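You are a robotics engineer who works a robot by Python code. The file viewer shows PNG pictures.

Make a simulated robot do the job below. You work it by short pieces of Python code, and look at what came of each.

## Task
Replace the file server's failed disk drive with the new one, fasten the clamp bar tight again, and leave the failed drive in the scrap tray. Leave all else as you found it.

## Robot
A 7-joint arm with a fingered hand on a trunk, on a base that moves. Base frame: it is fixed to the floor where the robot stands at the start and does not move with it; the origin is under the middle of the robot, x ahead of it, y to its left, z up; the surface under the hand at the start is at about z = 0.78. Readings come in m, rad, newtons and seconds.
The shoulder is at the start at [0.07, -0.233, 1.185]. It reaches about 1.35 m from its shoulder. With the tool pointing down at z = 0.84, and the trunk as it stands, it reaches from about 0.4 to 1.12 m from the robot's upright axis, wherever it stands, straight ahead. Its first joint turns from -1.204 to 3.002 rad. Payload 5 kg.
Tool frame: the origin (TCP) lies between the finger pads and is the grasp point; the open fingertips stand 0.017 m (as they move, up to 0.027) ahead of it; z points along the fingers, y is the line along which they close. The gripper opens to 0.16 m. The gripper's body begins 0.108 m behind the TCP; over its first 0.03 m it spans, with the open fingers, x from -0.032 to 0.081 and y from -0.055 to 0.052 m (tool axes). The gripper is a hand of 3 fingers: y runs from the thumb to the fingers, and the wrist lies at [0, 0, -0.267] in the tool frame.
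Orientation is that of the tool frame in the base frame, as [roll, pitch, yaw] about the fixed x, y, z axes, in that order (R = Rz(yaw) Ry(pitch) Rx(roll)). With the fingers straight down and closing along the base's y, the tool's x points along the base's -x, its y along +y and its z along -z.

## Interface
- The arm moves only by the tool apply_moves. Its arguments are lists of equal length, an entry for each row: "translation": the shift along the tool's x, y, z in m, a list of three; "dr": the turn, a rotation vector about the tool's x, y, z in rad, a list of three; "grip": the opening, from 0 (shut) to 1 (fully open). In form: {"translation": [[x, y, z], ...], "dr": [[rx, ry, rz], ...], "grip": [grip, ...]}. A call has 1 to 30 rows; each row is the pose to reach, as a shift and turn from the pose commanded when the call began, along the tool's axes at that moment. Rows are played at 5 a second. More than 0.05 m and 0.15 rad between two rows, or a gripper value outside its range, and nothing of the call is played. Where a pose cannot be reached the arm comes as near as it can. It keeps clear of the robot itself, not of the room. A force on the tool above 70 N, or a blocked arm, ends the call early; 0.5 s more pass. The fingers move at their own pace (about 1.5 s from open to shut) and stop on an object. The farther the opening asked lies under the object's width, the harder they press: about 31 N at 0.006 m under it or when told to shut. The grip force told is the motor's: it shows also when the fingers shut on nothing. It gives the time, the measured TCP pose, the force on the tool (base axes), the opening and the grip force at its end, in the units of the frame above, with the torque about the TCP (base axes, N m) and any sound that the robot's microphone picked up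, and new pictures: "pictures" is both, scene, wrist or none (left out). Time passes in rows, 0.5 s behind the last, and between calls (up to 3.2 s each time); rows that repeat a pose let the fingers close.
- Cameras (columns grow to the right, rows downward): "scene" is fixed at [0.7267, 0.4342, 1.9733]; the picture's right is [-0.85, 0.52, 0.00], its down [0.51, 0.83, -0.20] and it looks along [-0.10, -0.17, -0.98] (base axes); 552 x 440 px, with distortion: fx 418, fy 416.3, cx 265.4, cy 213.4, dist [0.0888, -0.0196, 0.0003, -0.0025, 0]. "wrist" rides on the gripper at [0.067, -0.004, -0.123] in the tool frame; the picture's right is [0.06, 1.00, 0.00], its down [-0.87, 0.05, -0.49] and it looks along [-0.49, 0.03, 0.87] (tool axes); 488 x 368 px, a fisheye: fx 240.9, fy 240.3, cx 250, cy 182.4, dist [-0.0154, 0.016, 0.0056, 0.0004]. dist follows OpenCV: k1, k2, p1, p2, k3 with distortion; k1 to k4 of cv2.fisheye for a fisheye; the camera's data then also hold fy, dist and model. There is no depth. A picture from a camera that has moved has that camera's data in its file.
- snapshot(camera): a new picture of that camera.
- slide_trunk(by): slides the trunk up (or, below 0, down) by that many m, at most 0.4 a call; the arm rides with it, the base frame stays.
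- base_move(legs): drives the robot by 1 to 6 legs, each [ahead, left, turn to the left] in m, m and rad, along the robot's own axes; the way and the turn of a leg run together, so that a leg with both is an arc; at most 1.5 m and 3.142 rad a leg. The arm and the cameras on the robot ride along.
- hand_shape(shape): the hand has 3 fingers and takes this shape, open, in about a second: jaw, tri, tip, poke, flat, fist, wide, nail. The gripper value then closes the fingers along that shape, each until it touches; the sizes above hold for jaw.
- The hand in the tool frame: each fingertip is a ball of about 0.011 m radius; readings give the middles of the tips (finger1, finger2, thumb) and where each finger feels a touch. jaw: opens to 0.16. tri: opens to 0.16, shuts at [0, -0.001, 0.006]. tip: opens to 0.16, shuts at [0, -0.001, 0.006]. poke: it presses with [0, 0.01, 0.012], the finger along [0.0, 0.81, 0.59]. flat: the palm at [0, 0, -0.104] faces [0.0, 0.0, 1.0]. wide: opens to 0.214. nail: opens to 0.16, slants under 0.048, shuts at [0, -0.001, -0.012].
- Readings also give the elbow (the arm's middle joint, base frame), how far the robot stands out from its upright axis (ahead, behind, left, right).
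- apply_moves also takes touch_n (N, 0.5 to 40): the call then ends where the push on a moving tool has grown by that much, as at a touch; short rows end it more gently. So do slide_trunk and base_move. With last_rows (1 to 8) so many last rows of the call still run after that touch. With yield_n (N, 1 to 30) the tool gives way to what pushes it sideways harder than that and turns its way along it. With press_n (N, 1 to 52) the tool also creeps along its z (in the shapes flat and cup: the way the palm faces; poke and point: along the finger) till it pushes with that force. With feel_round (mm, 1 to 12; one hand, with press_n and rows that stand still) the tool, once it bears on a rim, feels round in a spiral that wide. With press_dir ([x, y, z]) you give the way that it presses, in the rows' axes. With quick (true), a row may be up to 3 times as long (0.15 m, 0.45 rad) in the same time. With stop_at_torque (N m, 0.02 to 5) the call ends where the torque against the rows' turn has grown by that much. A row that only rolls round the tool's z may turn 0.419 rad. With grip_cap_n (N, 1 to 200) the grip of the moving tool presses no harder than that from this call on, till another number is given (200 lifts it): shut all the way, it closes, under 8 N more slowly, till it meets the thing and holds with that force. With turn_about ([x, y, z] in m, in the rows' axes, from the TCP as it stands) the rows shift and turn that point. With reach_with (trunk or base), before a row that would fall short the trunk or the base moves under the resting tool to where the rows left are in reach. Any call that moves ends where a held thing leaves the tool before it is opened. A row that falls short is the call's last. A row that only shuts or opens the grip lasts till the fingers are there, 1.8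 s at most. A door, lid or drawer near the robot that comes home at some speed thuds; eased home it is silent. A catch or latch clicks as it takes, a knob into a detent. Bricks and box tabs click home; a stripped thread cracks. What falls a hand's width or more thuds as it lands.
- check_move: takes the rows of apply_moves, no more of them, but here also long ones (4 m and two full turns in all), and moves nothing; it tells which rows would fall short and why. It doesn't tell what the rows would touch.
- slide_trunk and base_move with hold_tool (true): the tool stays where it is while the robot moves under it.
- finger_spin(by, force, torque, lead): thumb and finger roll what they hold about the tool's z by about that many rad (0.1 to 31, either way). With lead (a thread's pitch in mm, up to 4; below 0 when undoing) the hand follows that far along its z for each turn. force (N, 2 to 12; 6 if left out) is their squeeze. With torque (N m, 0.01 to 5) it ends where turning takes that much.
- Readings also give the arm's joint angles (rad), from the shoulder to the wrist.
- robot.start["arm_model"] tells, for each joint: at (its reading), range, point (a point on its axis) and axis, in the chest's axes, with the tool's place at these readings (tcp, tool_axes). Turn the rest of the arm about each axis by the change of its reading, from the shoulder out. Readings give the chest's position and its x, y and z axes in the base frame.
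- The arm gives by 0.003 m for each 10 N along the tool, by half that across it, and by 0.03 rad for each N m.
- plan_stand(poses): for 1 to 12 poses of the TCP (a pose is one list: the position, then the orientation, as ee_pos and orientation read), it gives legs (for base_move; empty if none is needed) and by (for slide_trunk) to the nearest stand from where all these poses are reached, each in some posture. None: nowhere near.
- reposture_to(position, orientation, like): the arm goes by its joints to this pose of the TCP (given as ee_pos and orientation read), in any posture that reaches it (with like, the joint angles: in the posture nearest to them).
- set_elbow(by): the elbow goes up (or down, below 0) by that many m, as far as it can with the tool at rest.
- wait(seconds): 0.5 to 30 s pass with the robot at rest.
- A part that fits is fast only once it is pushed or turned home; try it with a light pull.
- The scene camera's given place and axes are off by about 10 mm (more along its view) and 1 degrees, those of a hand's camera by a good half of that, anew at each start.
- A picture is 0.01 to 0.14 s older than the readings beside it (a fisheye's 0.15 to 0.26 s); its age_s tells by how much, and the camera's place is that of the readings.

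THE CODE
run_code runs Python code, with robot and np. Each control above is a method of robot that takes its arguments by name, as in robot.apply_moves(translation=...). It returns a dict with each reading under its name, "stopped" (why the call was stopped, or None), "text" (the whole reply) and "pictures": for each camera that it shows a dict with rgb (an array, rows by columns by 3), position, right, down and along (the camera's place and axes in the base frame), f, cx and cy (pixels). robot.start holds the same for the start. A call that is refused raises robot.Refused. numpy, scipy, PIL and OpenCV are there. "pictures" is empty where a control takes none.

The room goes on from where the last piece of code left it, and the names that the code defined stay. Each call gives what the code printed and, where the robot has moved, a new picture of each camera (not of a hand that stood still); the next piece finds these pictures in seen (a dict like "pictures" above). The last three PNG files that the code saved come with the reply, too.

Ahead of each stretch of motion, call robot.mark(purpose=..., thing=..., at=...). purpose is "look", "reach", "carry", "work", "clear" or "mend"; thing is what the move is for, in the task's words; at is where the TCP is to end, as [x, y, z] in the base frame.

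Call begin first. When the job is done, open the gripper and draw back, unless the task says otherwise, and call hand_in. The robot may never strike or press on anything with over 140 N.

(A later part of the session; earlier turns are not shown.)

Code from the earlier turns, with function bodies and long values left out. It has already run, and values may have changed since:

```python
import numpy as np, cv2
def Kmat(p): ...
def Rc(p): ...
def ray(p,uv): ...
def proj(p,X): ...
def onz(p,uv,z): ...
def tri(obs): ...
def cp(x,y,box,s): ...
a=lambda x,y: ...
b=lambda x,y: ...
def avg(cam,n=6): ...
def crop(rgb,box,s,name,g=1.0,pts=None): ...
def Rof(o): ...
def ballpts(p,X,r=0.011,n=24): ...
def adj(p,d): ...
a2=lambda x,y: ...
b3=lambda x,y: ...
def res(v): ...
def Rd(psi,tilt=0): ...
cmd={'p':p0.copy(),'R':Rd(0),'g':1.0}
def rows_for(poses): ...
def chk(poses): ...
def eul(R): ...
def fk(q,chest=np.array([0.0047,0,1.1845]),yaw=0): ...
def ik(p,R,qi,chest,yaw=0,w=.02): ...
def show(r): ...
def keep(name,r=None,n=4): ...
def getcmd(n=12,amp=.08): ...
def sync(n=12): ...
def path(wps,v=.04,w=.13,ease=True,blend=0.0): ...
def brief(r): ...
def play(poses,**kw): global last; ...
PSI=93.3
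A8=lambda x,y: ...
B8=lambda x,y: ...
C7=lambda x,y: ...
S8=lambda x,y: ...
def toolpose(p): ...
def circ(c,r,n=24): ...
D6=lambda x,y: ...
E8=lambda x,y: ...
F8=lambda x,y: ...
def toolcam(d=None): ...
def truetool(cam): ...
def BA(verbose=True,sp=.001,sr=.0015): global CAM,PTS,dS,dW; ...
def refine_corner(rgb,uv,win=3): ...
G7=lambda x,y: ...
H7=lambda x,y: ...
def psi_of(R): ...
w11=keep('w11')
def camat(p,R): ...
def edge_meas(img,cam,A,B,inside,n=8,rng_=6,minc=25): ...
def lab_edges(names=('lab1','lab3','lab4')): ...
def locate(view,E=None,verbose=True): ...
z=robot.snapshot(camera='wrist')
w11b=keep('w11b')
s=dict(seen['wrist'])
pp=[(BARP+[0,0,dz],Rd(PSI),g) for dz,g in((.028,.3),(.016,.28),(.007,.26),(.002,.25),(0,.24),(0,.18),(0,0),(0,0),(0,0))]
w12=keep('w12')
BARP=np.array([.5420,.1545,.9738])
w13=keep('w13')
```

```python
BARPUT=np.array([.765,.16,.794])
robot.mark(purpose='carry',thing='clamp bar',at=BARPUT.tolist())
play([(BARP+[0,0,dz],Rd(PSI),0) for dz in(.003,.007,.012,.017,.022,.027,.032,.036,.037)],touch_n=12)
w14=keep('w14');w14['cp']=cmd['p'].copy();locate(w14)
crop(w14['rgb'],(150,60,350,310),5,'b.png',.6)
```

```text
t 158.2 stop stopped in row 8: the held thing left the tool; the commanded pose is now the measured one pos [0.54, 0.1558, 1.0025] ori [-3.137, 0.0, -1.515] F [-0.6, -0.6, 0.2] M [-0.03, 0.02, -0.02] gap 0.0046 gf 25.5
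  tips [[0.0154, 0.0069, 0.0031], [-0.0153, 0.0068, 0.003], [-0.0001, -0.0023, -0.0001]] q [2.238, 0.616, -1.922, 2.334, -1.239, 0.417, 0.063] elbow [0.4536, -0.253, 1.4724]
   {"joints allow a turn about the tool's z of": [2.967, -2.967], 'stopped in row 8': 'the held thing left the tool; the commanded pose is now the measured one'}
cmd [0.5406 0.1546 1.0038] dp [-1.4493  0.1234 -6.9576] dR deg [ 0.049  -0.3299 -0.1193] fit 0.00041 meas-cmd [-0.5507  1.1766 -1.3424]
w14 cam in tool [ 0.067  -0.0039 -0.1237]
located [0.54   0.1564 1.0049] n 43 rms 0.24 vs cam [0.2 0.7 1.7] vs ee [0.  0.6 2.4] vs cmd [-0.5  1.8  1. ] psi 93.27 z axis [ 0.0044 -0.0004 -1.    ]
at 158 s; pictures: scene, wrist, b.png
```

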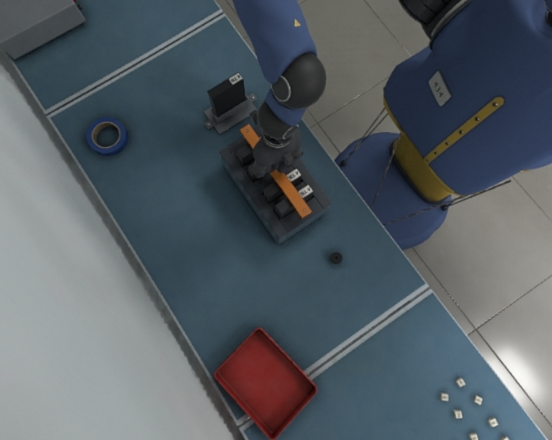

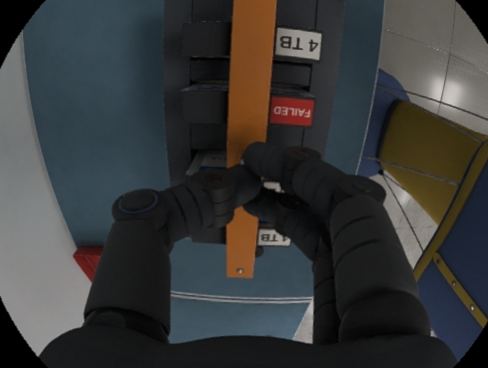

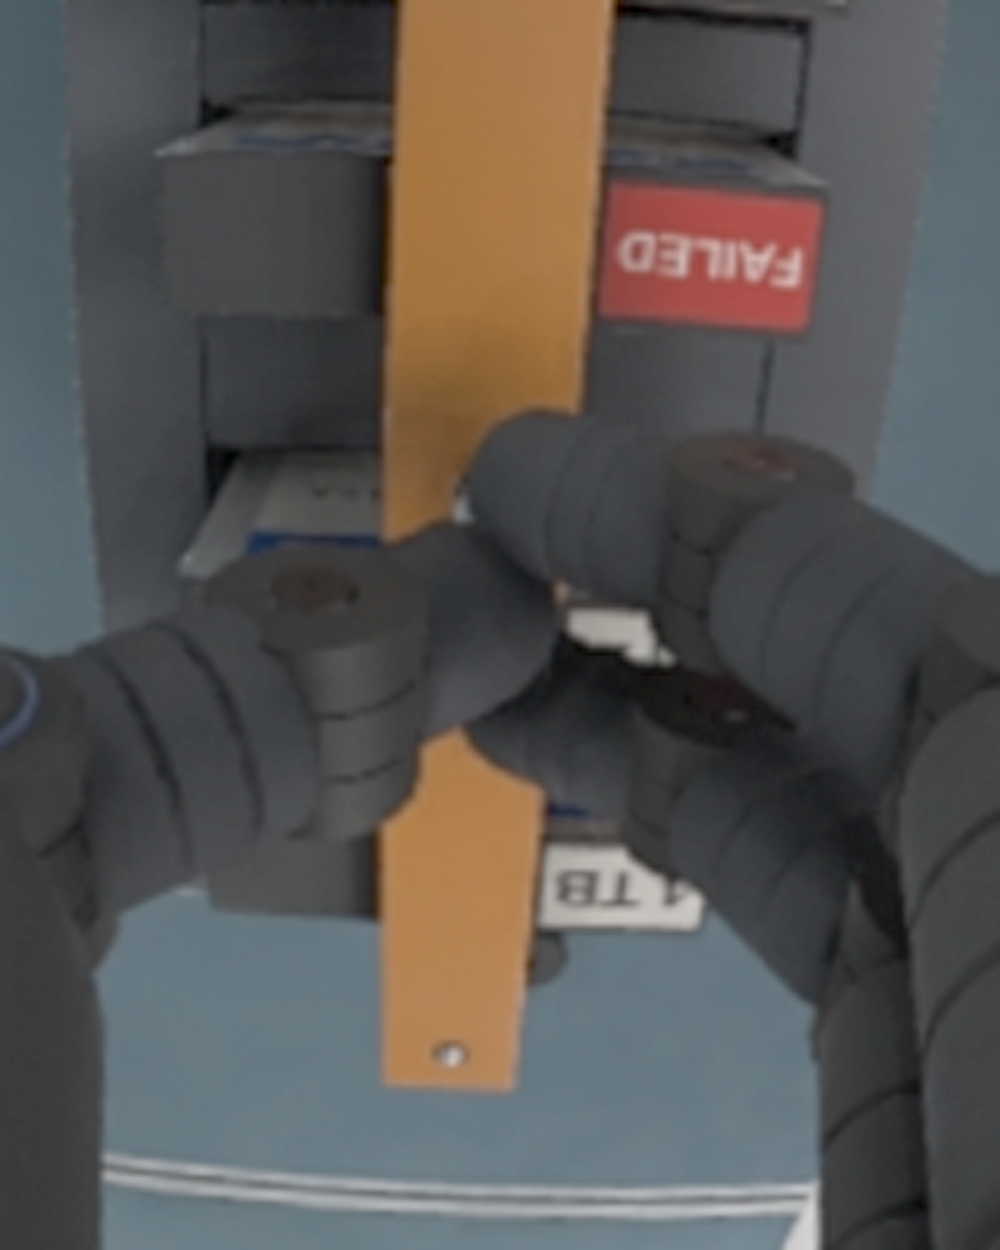

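```python
robot.mark(purpose='mend',thing='clamp bar',at=[.542,.1545,.975])
last=robot.hand_shape(shape='nail');brief(last);cmd['g']=1.0
ph=np.array([.5420,.1545,1.0])
play([(ph,Rd(PSI),.25),(ph,Rd(PSI),.25)])
w15=keep('w15');w15['cp']=cmd['p'].copy();locate(w15)
crop(w15['rgb'],(150,100,350,260),7,'b.png',.5)
```

```text
t 159.1 stop None pos [0.5408, 0.1557, 1.0033] ori [-3.137, 0.0, -1.515] F [0.4, -0.1, 0.7] M [0.0, 0.03, -0.01] gap 0.159 gf 0.0
  tips [[0.0145, 0.0841, 0.0077], [-0.0151, 0.0843, 0.0088], [0.0001, -0.0876, 0.0059]] q [2.238, 0.618, -1.922, 2.334, -1.241, 0.415, 0.061] elbow [0.4536, -0.253, 1.4724]
t 160.0 stop None pos [0.5431, 0.1547, 1.0007] ori [-3.137, 0.0, -1.515] F [-0.6, -0.6, 0.1] M [0.0, -0.01, 0.04] gap 0.1169 gf 0.1
  tips [[0.0148, 0.0635, 0.0051], [-0.015, 0.0637, 0.0064], [-0.0004, -0.0708, 0.0053]] q [2.232, 0.618, -1.923, 2.332, -1.239, 0.408, 0.058] elbow [0.4554, -0.2534, 1.47]
   {"joints allow a turn about the tool's z of": [2.967, -2.967]}
w15 cam in tool [ 0.0658 -0.002  -0.1228]
located [0.5419 0.1555 1.0012] n 69 rms 0.29 vs cam [ 0.9 -0.3  0.7] vs ee [-1.2  0.8  0.5] vs cmd [-0.1  1.   1.2] psi 93.27 z axis [ 0.0051  0.0008 -1.    ]
at 161 s; pictures: scene, wrist, b.png
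```

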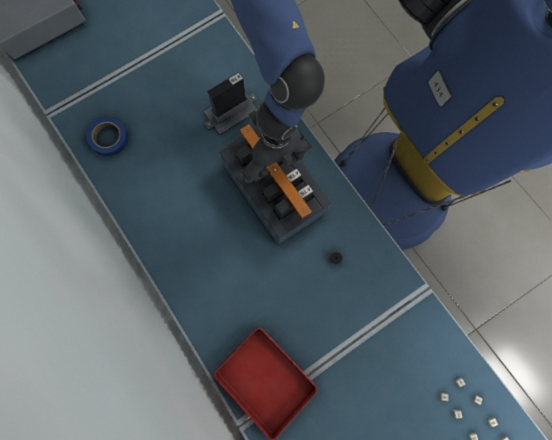

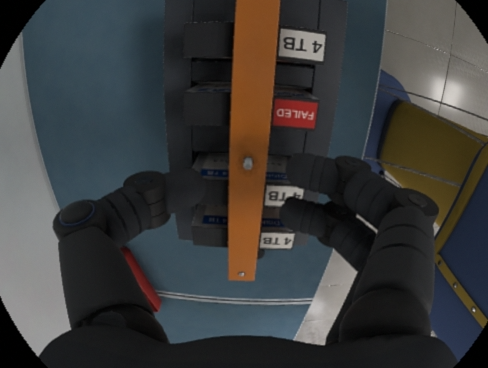

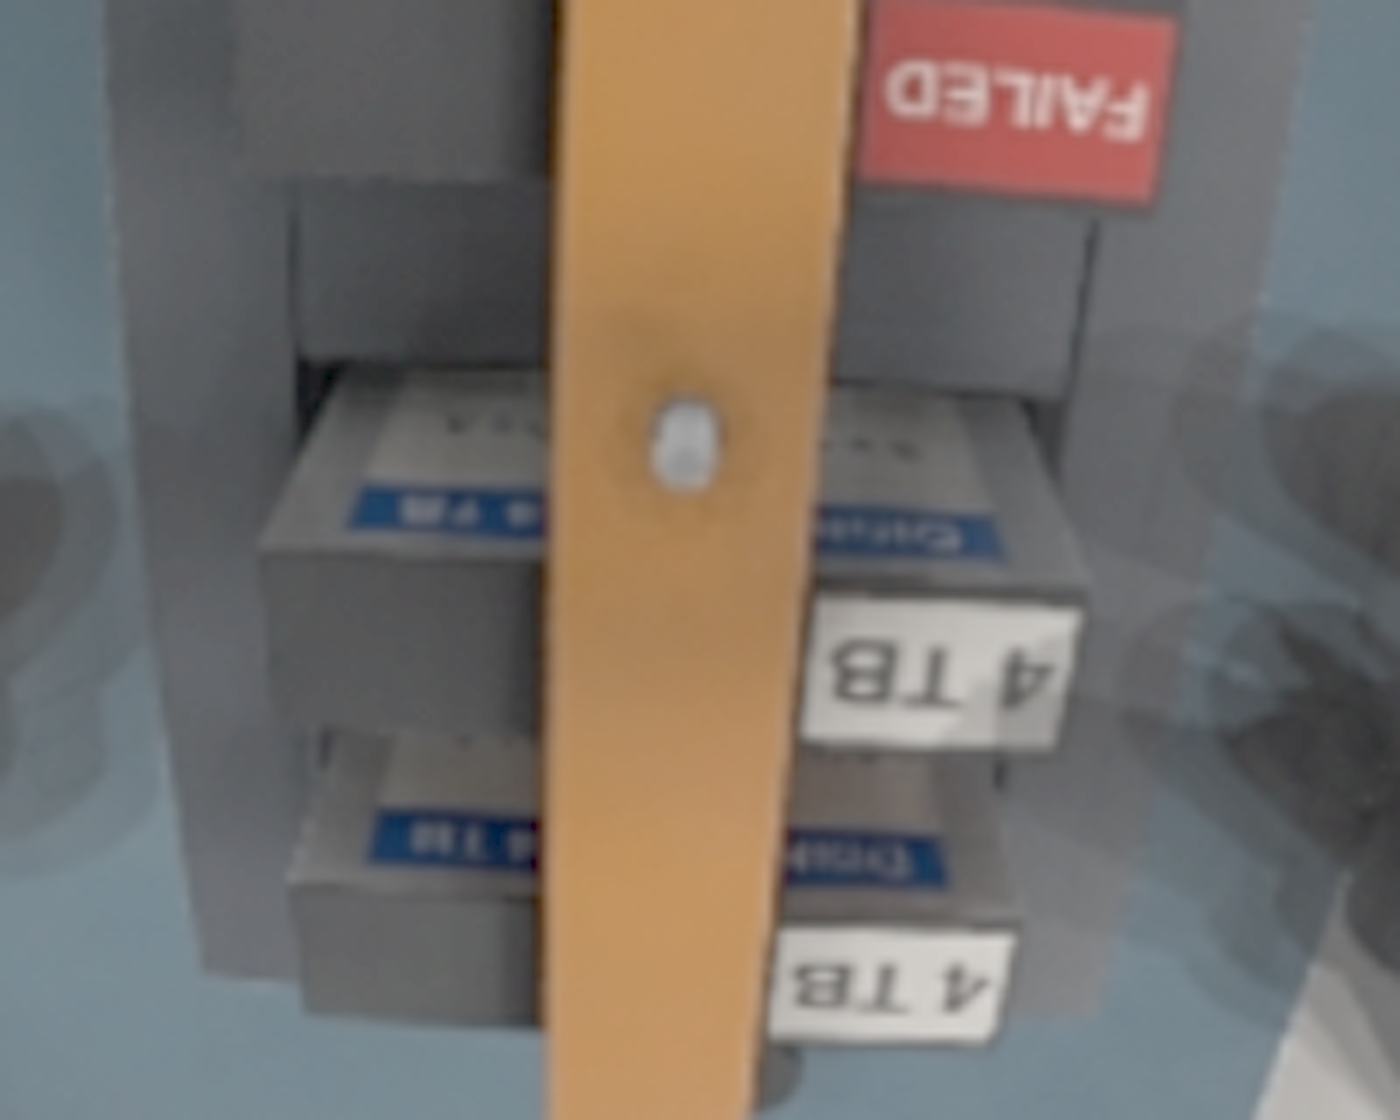

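```python
last=robot.wait(seconds=0.6);brief(last)
w15=keep('w15');w15['cp']=cmd['p'].copy();locate(w15)
crop(w15['rgb'],(150,100,350,260),7,'b.png',.5)
```

```text
t 161.9 stop None pos [0.5431, 0.1547, 1.0007] ori [-3.137, 0.0, -1.515] F [-0.5, -0.5, 0.4] M [0.0, -0.01, 0.0] gap 0.0389 gf 0.2
  tips [[0.0146, 0.0298, -0.0116], [-0.0151, 0.0289, -0.0114], [-0.0002, -0.0312, -0.0128]] q [2.232, 0.618, -1.925, 2.332, -1.239, 0.408, 0.058] elbow [0.4554, -0.2534, 1.47]
   {'mean force': [-0.23, -0.18, 0.04]}
w15 cam in tool [ 0.0659 -0.0019 -0.1228]
located [0.5419 0.1555 1.001 ] n 65 rms 0.39 vs cam [ 1.  -0.3  0.5] vs ee [-1.2  0.8  0.3] vs cmd [-0.1  1.   1. ] psi 93.27 z axis [ 0.005   0.0009 -1.    ]
at 162 s; pictures: scene, wrist, b.png
```

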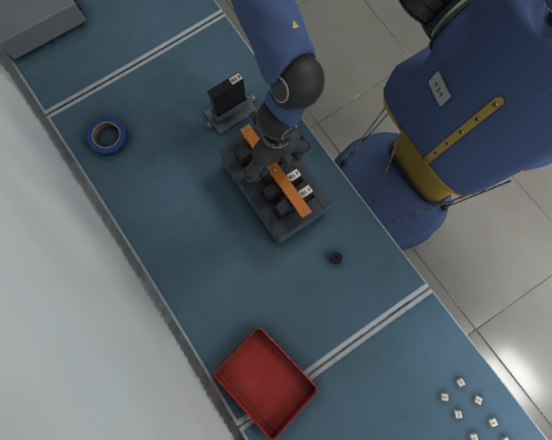

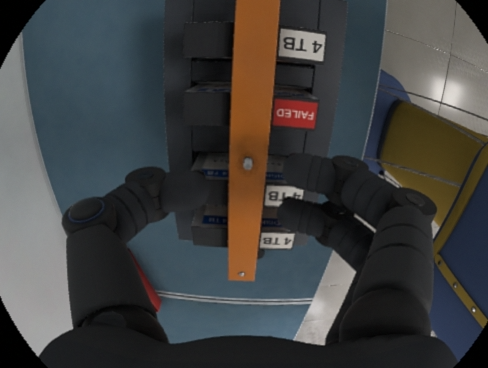

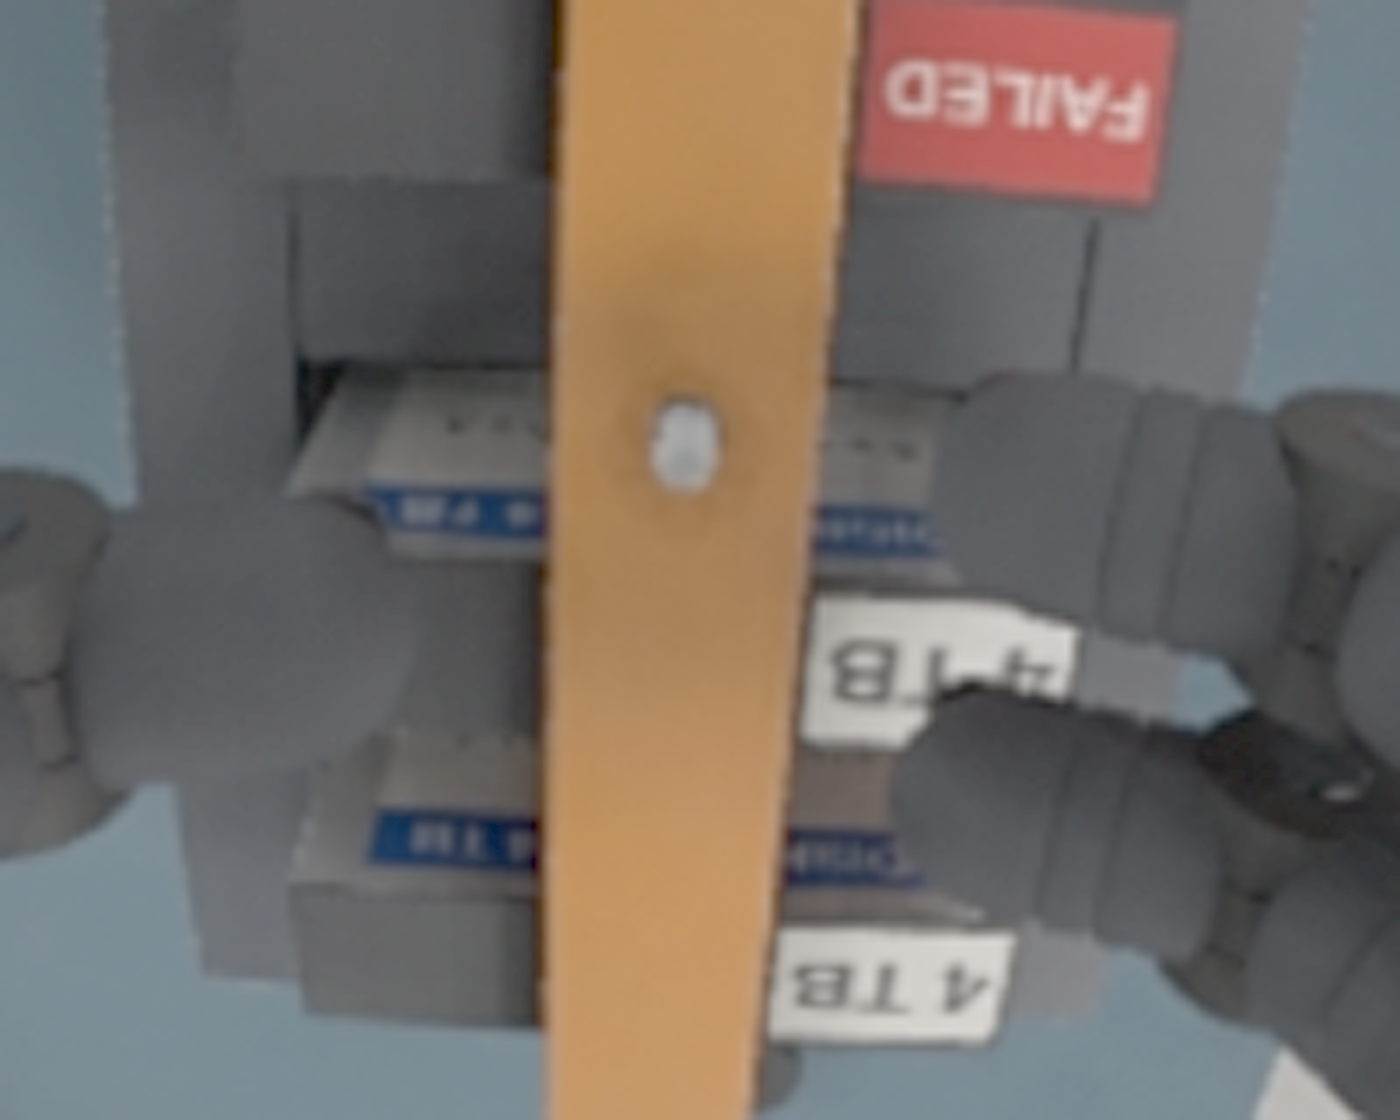

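```python
robot.mark(purpose='reach',thing='clamp bar',at=[.542,.1548,.955])
play([([.5420,.1548,z],Rd(PSI),.25) for z in(.994,.988,.982,.976,.970,.965,.961,.958,.956,.955,.9545)],touch_n=3)
w16=keep('w16');w16['cp']=cmd['p'].copy();locate(w16)
crop(w16['rgb'],(150,100,350,260),7,'b.png',.5)
```

```text
t 164.6 stop None pos [0.5413, 0.1542, 0.9552] ori [-3.137, 0.0, -1.515] F [0.5, 0.4, 0.1] M [0.0, -0.01, 0.01] gap 0.04 gf 0.1
  tips [[0.0149, 0.0303, -0.0119], [-0.0149, 0.03, -0.0119], [-0.0002, -0.0312, -0.0128]] q [2.168, 0.607, -1.957, 2.347, -1.216, 0.318, 0.073] elbow [0.4761, -0.252, 1.4412]
   {"joints allow a turn about the tool's z of": [2.967, -2.967]}
cmd [0.5426 0.1546 0.9544] dp [ 0.5716 -0.2172 -0.1304] dR deg [-0.1557 -0.0342 -0.0262] fit 0.00037 meas-cmd [-1.2716 -0.3828  0.8304]
w16 cam in tool [ 0.0663 -0.0038 -0.1224]
located [0.5409 0.1559 0.9567] n 58 rms 0.32 vs cam [-0.1  1.2  2.2] vs ee [-0.4  1.7  1.5] vs cmd [-1.6  1.3  2.3] psi 93.29 z axis [ 0.005  -0.0014 -1.    ]
at 165 s; pictures: scene, wrist, b.png
```

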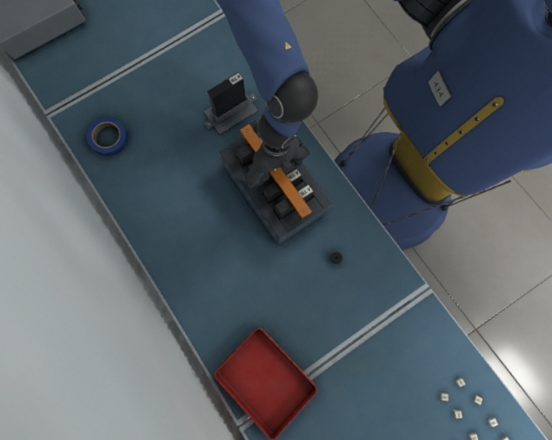

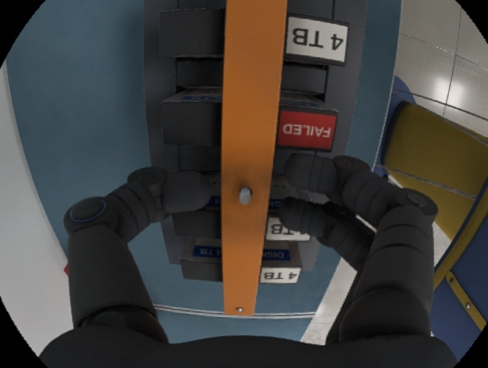

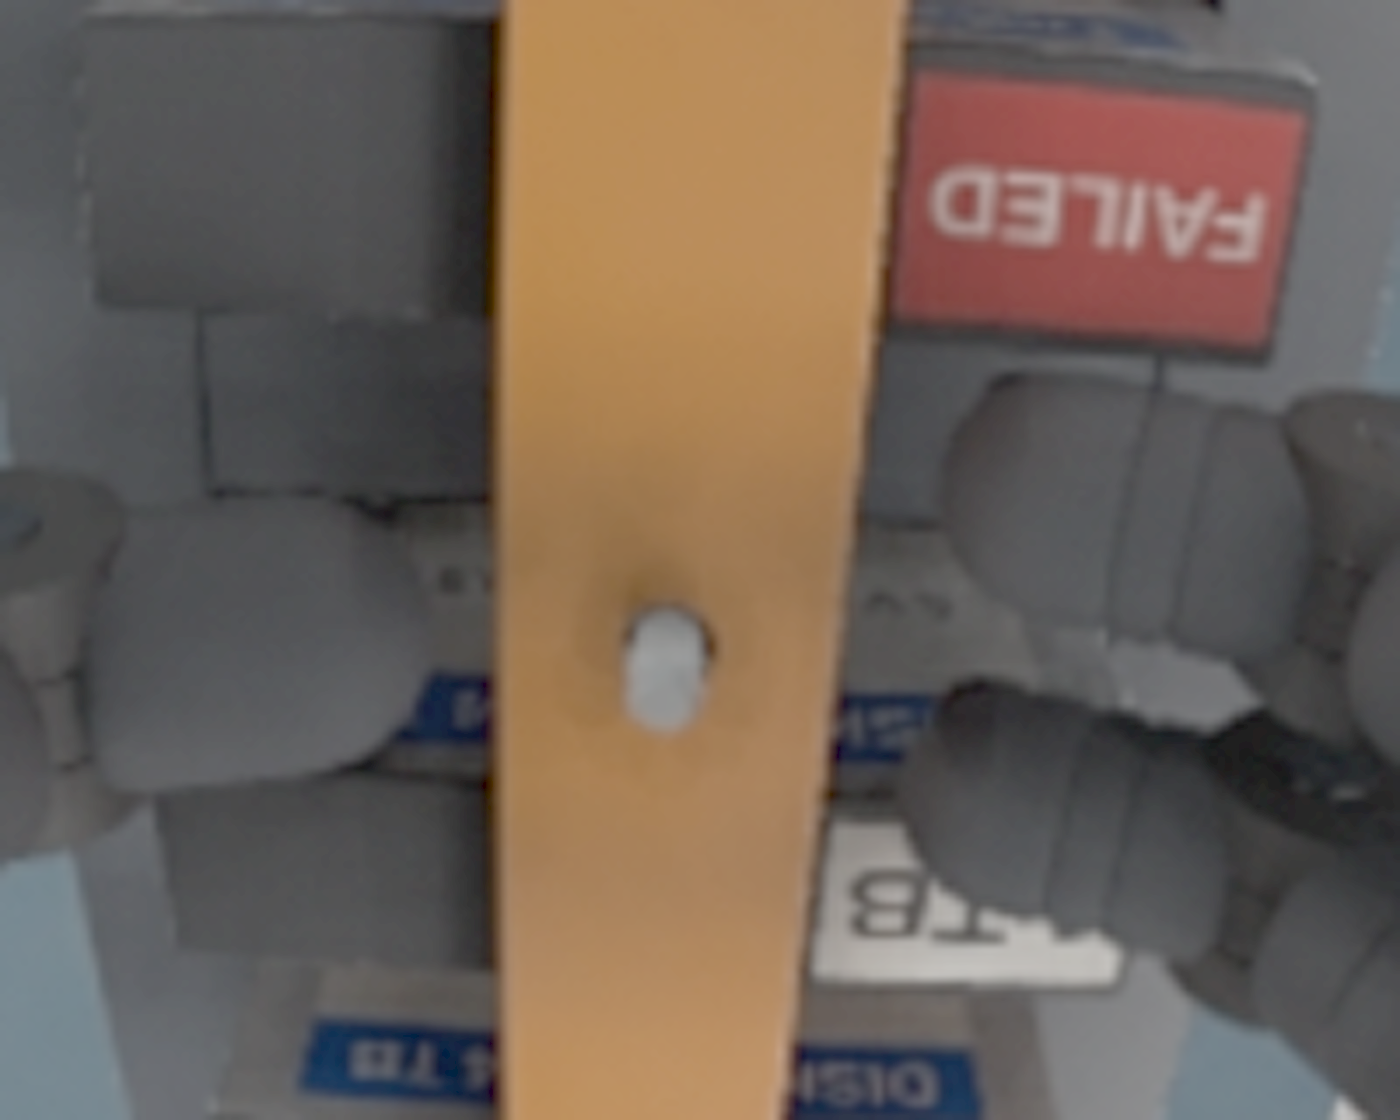

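```python
BARP=np.array([.5425,.1545,.9535])
play([(BARP,Rd(PSI),.25),(BARP,Rd(PSI),0),(BARP,Rd(PSI),0),(BARP,Rd(PSI),0),(BARP,Rd(PSI),0)],grip_cap_n=15)
w17=keep('w17');w17['cp']=cmd['p'].copy();locate(w17)
crop(w17['rgb'],(150,100,350,330),6,'b.png',.5)
```

```text
t 166.5 stop None pos [0.5414, 0.1534, 0.9538] ori [3.138, 0.007, -1.514] F [-0.2, -0.8, 0.8] M [0.0, -0.02, 0.01] gap 0.0232 gf 15.1
  tips [[0.0146, 0.0205, -0.0121], [-0.0147, 0.0208, -0.0123], [-0.0003, -0.0237, -0.0144]] q [2.162, 0.613, -1.957, 2.344, -1.213, 0.321, 0.066] elbow [0.4734, -0.2499, 1.4407]
   {'mean force': [0.14, -1.01, -0.01], 'touch': [[0.0153, 0.0136, -0.0111], [-0.0148, 0.0133, -0.0113], [-0.0008, -0.0156, -0.0145]], "joints allow a turn about the tool's z of": [2.967, -2.967]}
w17 cam in tool [ 0.0655 -0.003  -0.1226]
located [0.541  0.1556 0.9546] n 56 rms 0.32 vs cam [0.9 0.9 1.3] vs ee [-0.4  2.2  0.8] vs cmd [-1.5  1.1  1.1] psi 93.32 z axis [-0.0047  0.0052 -1.    ]
at 167 s; pictures: scene, wrist, b.png
```

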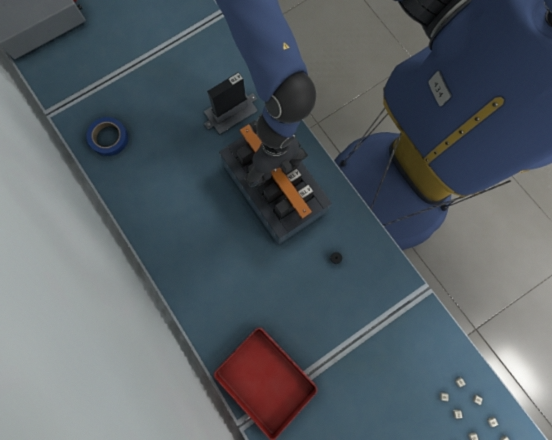

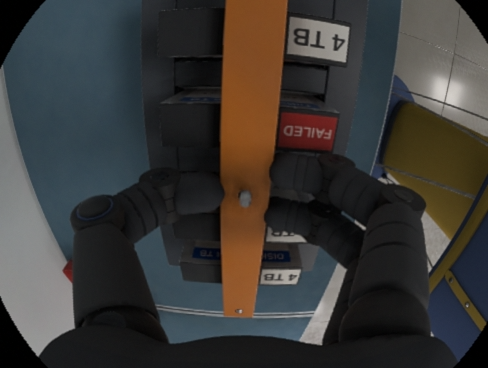

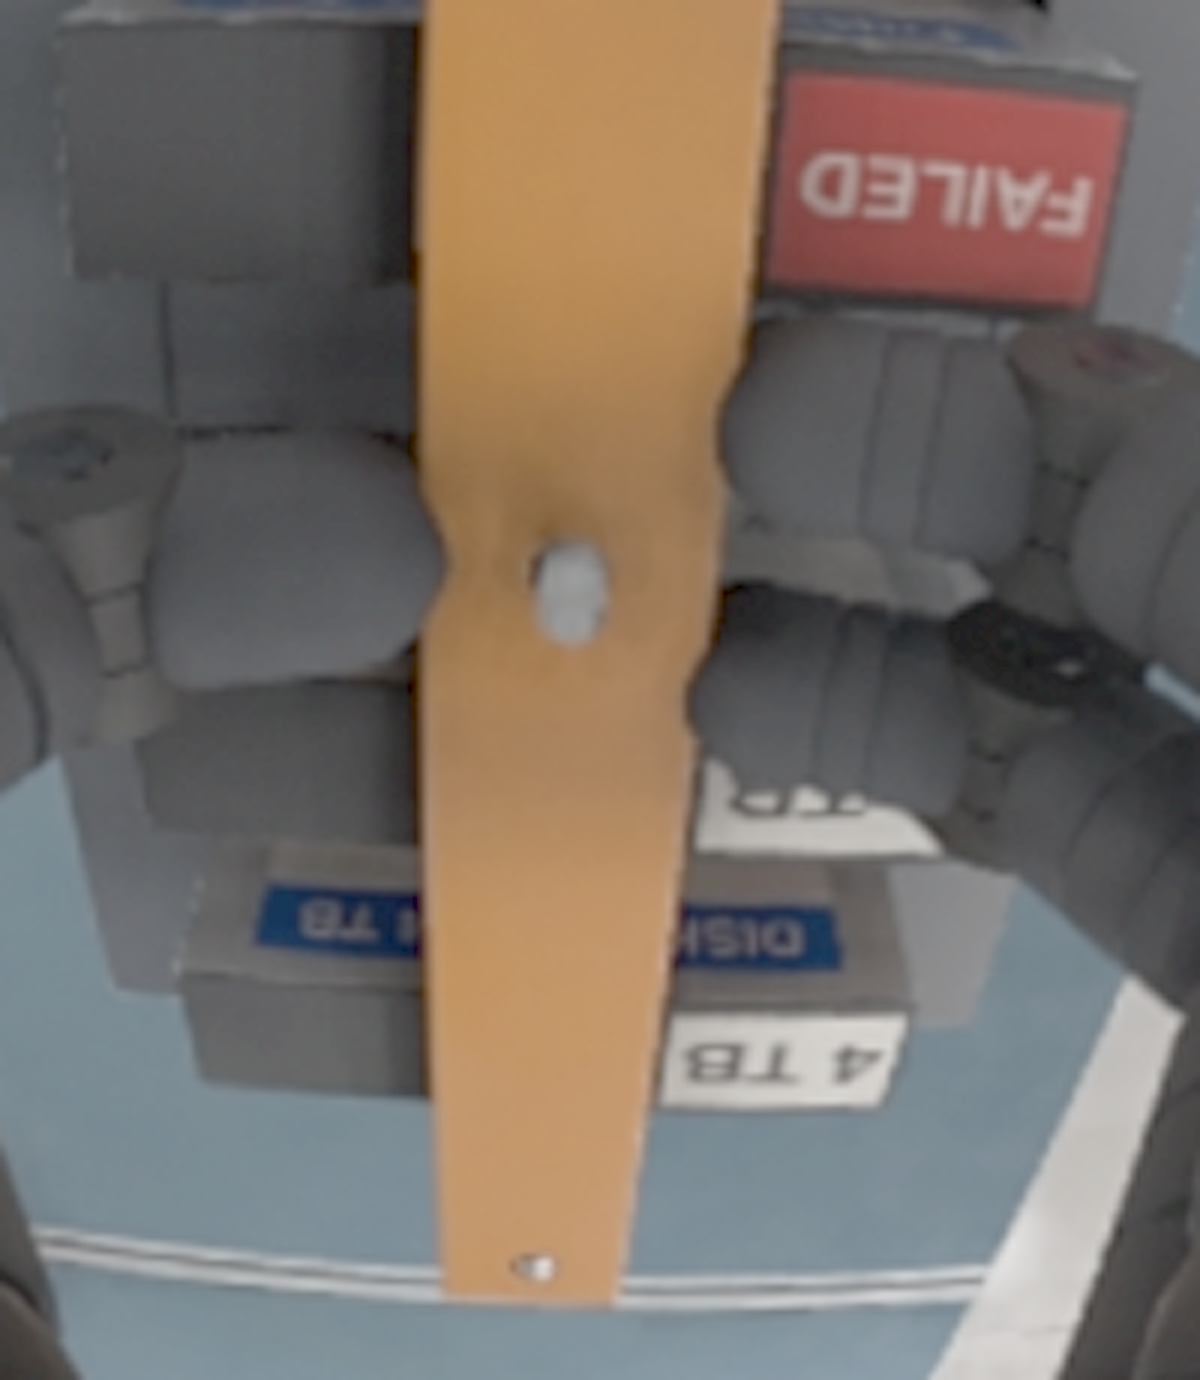

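```python
robot.mark(purpose='carry',thing='clamp bar',at=[.765,.16,.78])
play([(BARP+[0,0,dz],Rd(PSI),0) for dz in(.001,.0025,.004,.006,.007,.007,.007)])
w18=keep('w18');w18['cp']=cmd['p'].copy();locate(w18)
crop(w18['rgb'],(150,100,350,330),6,'b.png',.5)
```

```text
t 168.2 stop None pos [0.5421, 0.1551, 0.9605] ori [3.138, 0.007, -1.514] F [-1.6, -2.8, -2.1] M [0.07, 0.02, 0.02] gap 0.0222 gf 14.8
  tips [[0.0146, 0.0205, -0.0121], [-0.0147, 0.0208, -0.0123], [-0.0003, -0.0237, -0.0144]] q [2.171, 0.614, -1.95, 2.342, -1.218, 0.335, 0.065] elbow [0.4746, -0.2528, 1.4445]
   {'mean force': [-1.06, -2.1, -1.74], 'touch': [[0.0146, 0.0135, -0.0119], [-0.0151, 0.0123, -0.0118], [0.0003, -0.0152, -0.0137]], "joints allow a turn about the tool's z of": [2.967, -2.967]}
w18 cam in tool [ 0.0657 -0.0029 -0.1235]
located [0.5415 0.1553 0.9618] n 55 rms 0.33 vs cam [ 0.4 -1.1  0.8] vs ee [-0.6  0.2  1.3] vs cmd [-1.   0.8  1.3] psi 93.32 z axis [-0.0015  0.007  -1.    ]
at 168 s; pictures: scene, wrist, b.png
```

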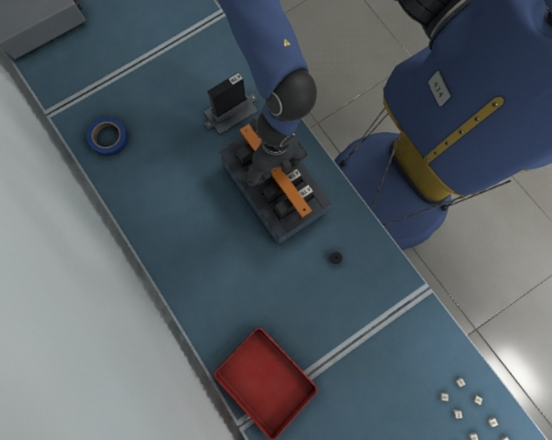

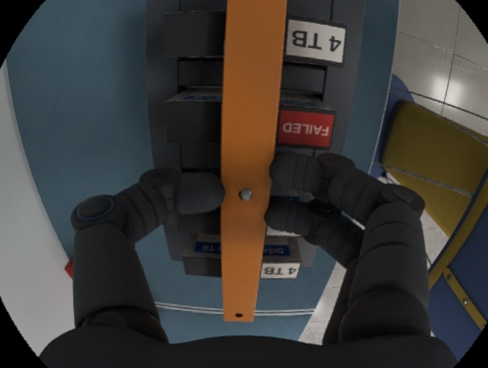

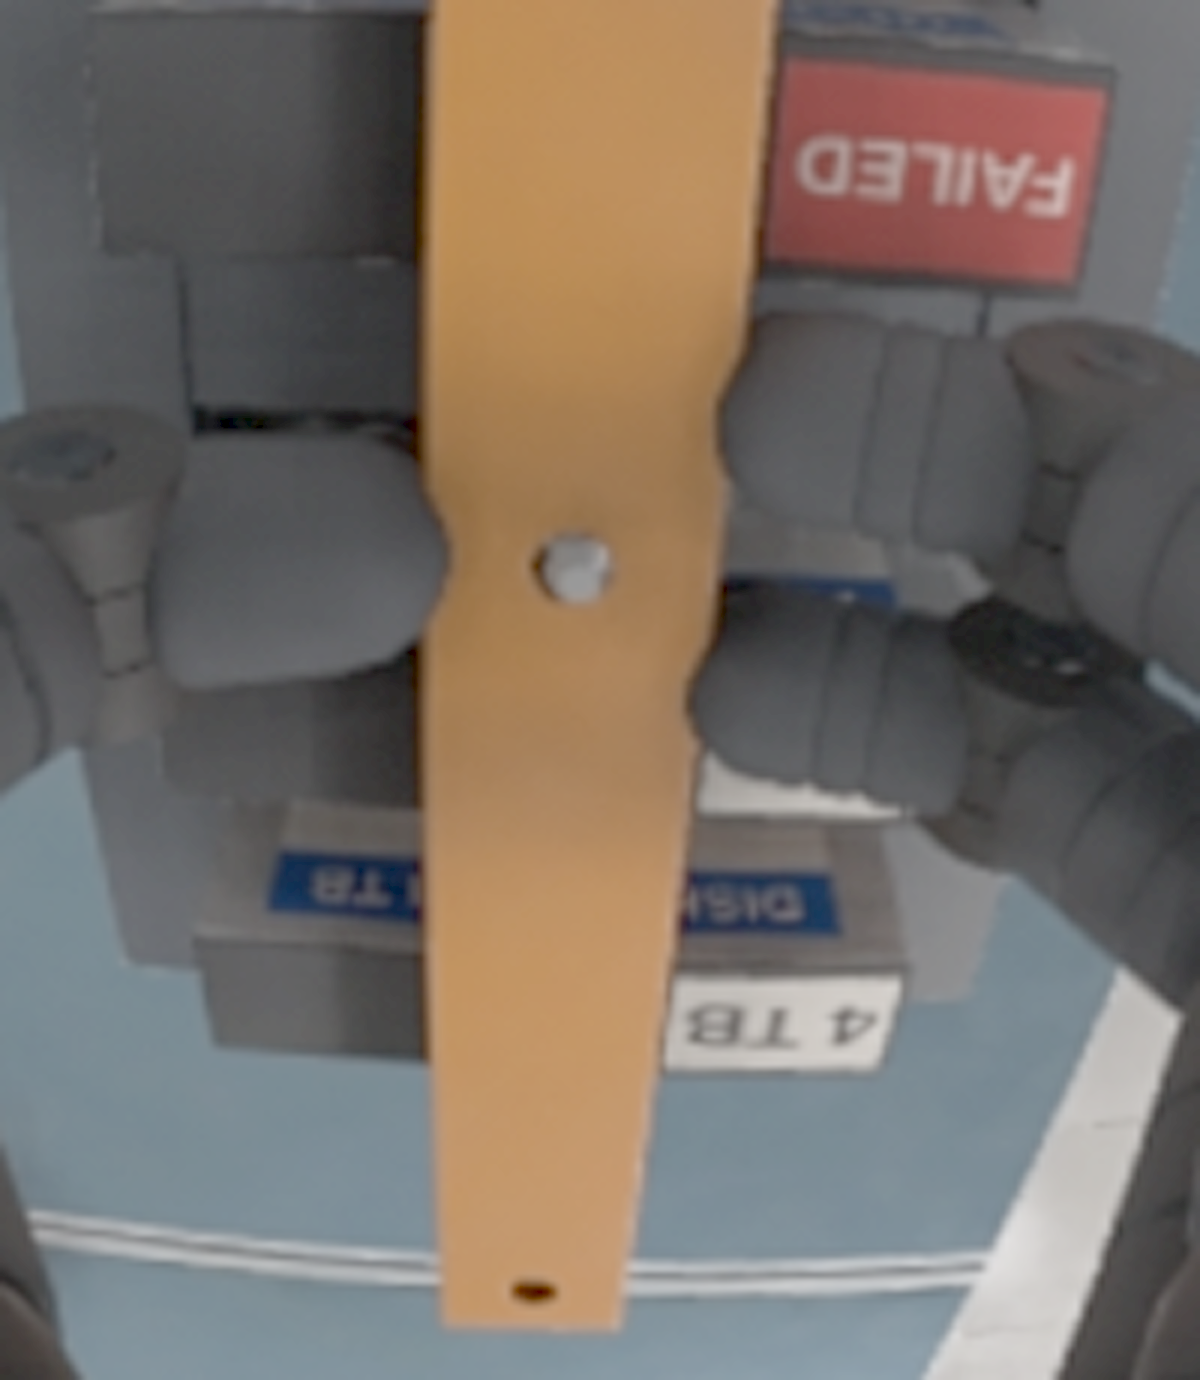

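```python
B2=BARP+[-.0003,-.0008,0]
play([(B2+[0,0,dz],Rd(PSI),0) for dz in(.007,.009,.011,.013,.014,.014,.014)],grip_cap_n=20)
w19=keep('w19');w19['cp']=cmd['p'].copy();locate(w19)
crop(w19['rgb'],(150,100,350,340),5,'b.png',.5)
crop(avg('scene',3)['rgb'],(230,115,330,225),9,'a.png',.6)
```

```text
t 169.7 stop None pos [0.5418, 0.1554, 0.9674] ori [3.139, 0.005, -1.516] F [-2.1, 0.2, -1.4] M [0.04, -0.01, 0.01] gap 0.0222 gf 19.8
  tips [[0.0146, 0.0205, -0.0121], [-0.0147, 0.0208, -0.0123], [-0.0003, -0.0237, -0.0144]] q [2.18, 0.616, -1.944, 2.339, -1.225, 0.349, 0.061] elbow [0.4714, -0.2526, 1.4479]
   {'mean force': [-3.14, -0.41, -2.11], 'touch': [[0.0142, 0.0127, -0.0118], [-0.0149, 0.0124, -0.012], [0.001, -0.0155, -0.0141]], "joints allow a turn about the tool's z of": [2.967, -2.967]}
w19 cam in tool [ 0.069  -0.004  -0.1217]
located [0.5415 0.1548 0.9679] n 49 rms 0.33 vs cam [-0.   1.2  1.7] vs ee [-0.3 -0.6  0.5] vs cmd [-0.7  1.1  0.4] psi 93.26 z axis [-0.0045  0.0065 -1.    ]
at 170 s; pictures: scene, wrist, b.png, a.png
```

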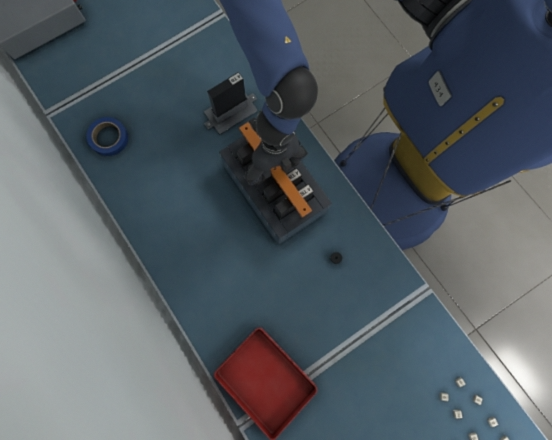

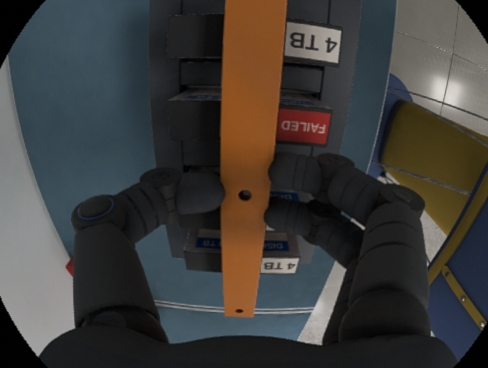

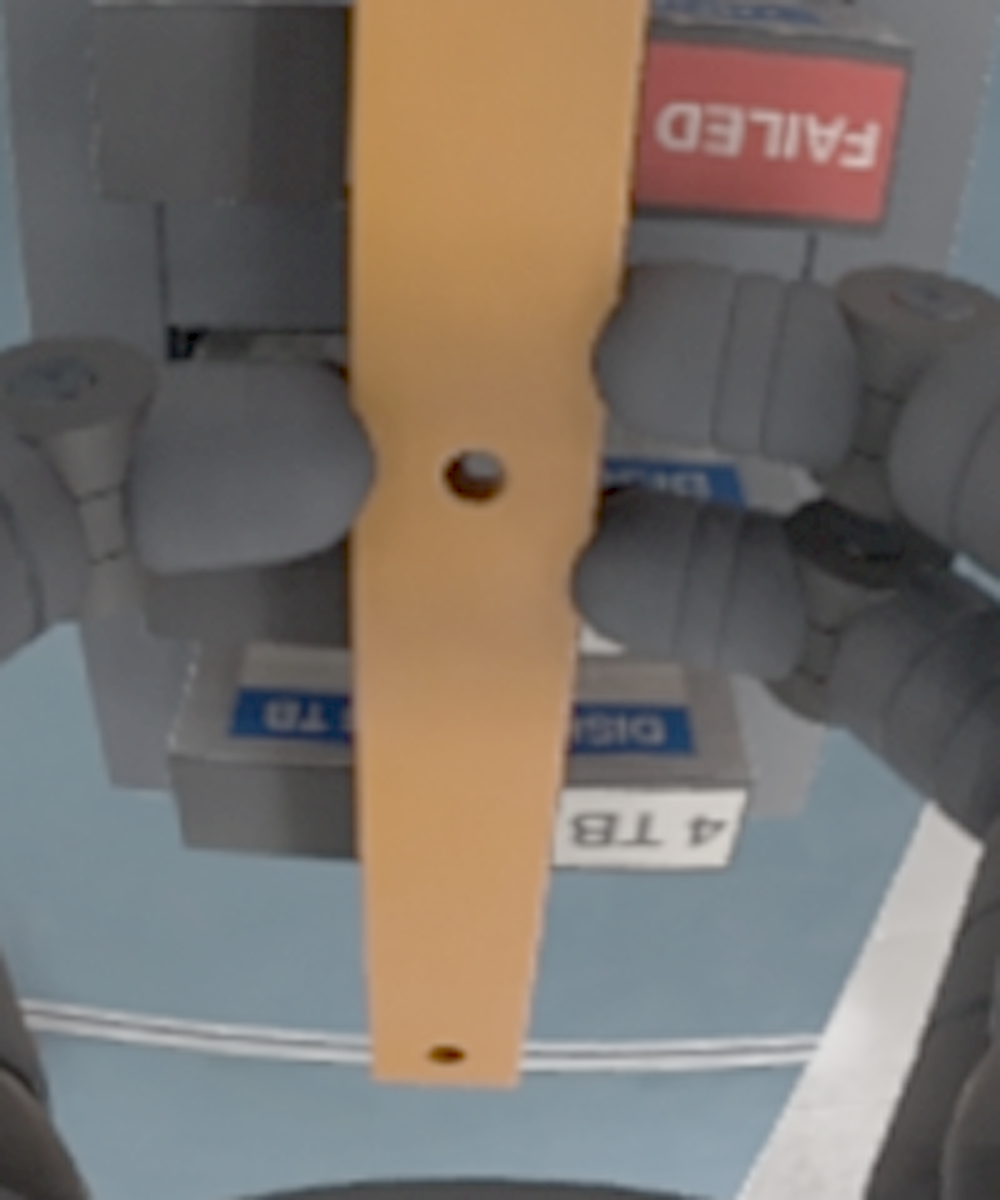

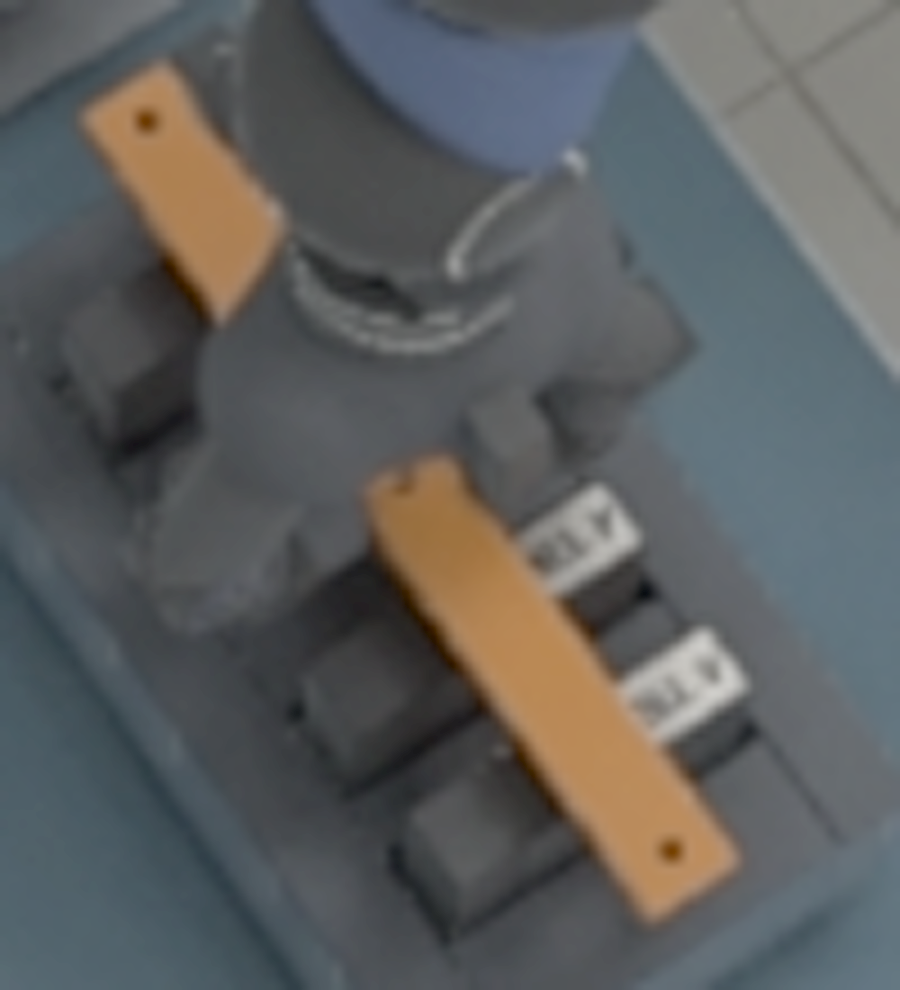

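```python
B3=B2+[-.0006,0,0]
play([(B3+[0,0,dz],Rd(PSI),0) for dz in(.016,.019,.023,.029,.037,.042)])
assert last['stopped'] is None and last['finger_gap']>.018
w20=keep('w20');w20['cp']=cmd['p'].copy()
pp=path([([.56,.155,1.01],Rd(PSI),0),([.70,.158,1.005],Rd(PSI),0),([.755,.16,.95],Rd(PSI),0),([.755,.16,.805],Rd(PSI),0)],v=.03,blend=1.2);print(len(pp))
z=chk(pp);assert 'would fall short' not in z
play(pp)
w21=keep('w21');w21['cp']=cmd['p'].copy()
```

```text
t 171.4 stop None pos [0.541, 0.1549, 0.9951] ori [3.139, 0.007, -1.514] F [0.6, 0.1, -1.0] M [-0.02, 0.0, -0.02] gap 0.0222 gf 20.3
  tips [[0.0147, 0.0211, -0.0128], [-0.0147, 0.0208, -0.0123], [-0.0003, -0.0231, -0.0133]] q [2.222, 0.621, -1.927, 2.332, -1.234, 0.405, 0.056] elbow [0.4551, -0.2542, 1.4642]
   {'touch': [[0.0153, 0.0135, -0.0129], [-0.0161, 0.0127, -0.0122], [0.0003, -0.0148, -0.0137]], "joints allow a turn about the tool's z of": [2.967, -2.967]}
w20 cam in tool [ 0.0663 -0.0039 -0.1236]
15
every row is in reach
fingertips at the last pose, as now bent (base frame): [[0.734, 0.144, 0.818], [0.733, 0.174, 0.817], [0.778, 0.162, 0.818]]
t 174.8 stop None pos [0.7531, 0.1624, 0.8048] ori [3.139, 0.003, -1.515] F [0.3, -0.4, -1.7] M [-0.02, -0.02, 0.02] gap 0.0222 gf 19.6
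  tips [[0.0147, 0.0211, -0.0128], [-0.0147, 0.0208, -0.0123], [-0.0003, -0.0231, -0.0133]] q [1.937, 0.454, -2.159, 1.824, -1.086, 0.215, -0.304] elbow [0.5603, -0.1772, 1.3514]
   {'touch': [[0.0149, 0.0133, -0.0134], [-0.015, 0.0125, -0.0119], [-0.0004, -0.0143, -0.012]], "joints allow a turn about the tool's z of": [3.316, -2.793]}
w21 cam in tool [ 0.067  -0.0042 -0.1238]
at 175 s; pictures: scene, wrist
```

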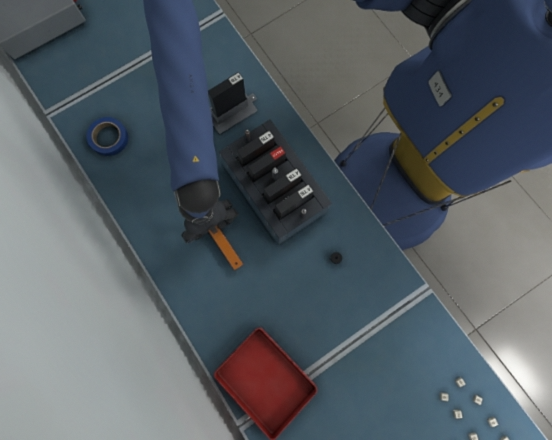

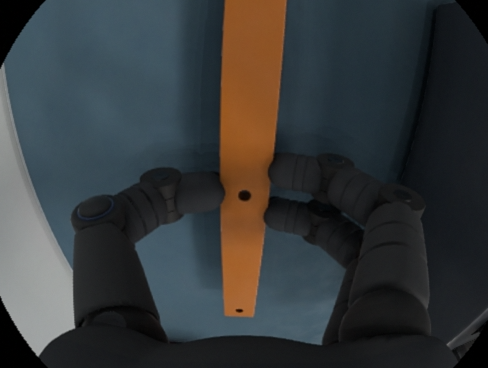

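```python
play([([.755,.16,z],Rd(PSI),0) for z in(.799,.793,.788,.785,.783,.781,.7795,.778,.7765,.775,.7735,.772)],touch_n=3)
w22=keep('w22');w22['cp']=cmd['p'].copy()
crop(w22['rgb'],(150,100,350,340),5,'b.png',.5)
```

```text
t 177.4 stop stopped in row 10: the force on the tool changed by as much as was asked; the commanded pose now lies on the row's line, as far along as the tool got pos [0.7549, 0.1609, 0.7781] ori [3.14, 0.003, -1.513] F [-0.2, 0.5, -0.2] M [0.02, -0.02, 0.0] gap 0.0225 gf 19.8
  tips [[0.0151, 0.0206, -0.0123], [-0.0149, 0.0202, -0.0124], [-0.0004, -0.0237, -0.0139]] q [1.901, 0.45, -2.166, 1.813, -1.07, 0.182, -0.311] elbow [0.5679, -0.1712, 1.3363]
   {'touch': [[0.0147, 0.0128, -0.0123], [-0.0154, 0.0129, -0.0128], [-0.0003, -0.0146, -0.0128]], "joints allow a turn about the tool's z of": [3.316, -2.793], 'stopped in row 10': "the force on the tool changed by as much as was asked; the commanded pose now lies on the row's line, as far along as the tool got"}
cmd [0.7545 0.1606 0.7783] dp [-0.5418  0.6382  6.2814] dR deg [ 0.1279  0.0205 -0.0318] fit 0.00041 meas-cmd [ 0.4418  0.2618 -0.1814]
w22 cam in tool [ 0.0675 -0.002  -0.1231]
at 177 s; pictures: scene, wrist, b.png
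```

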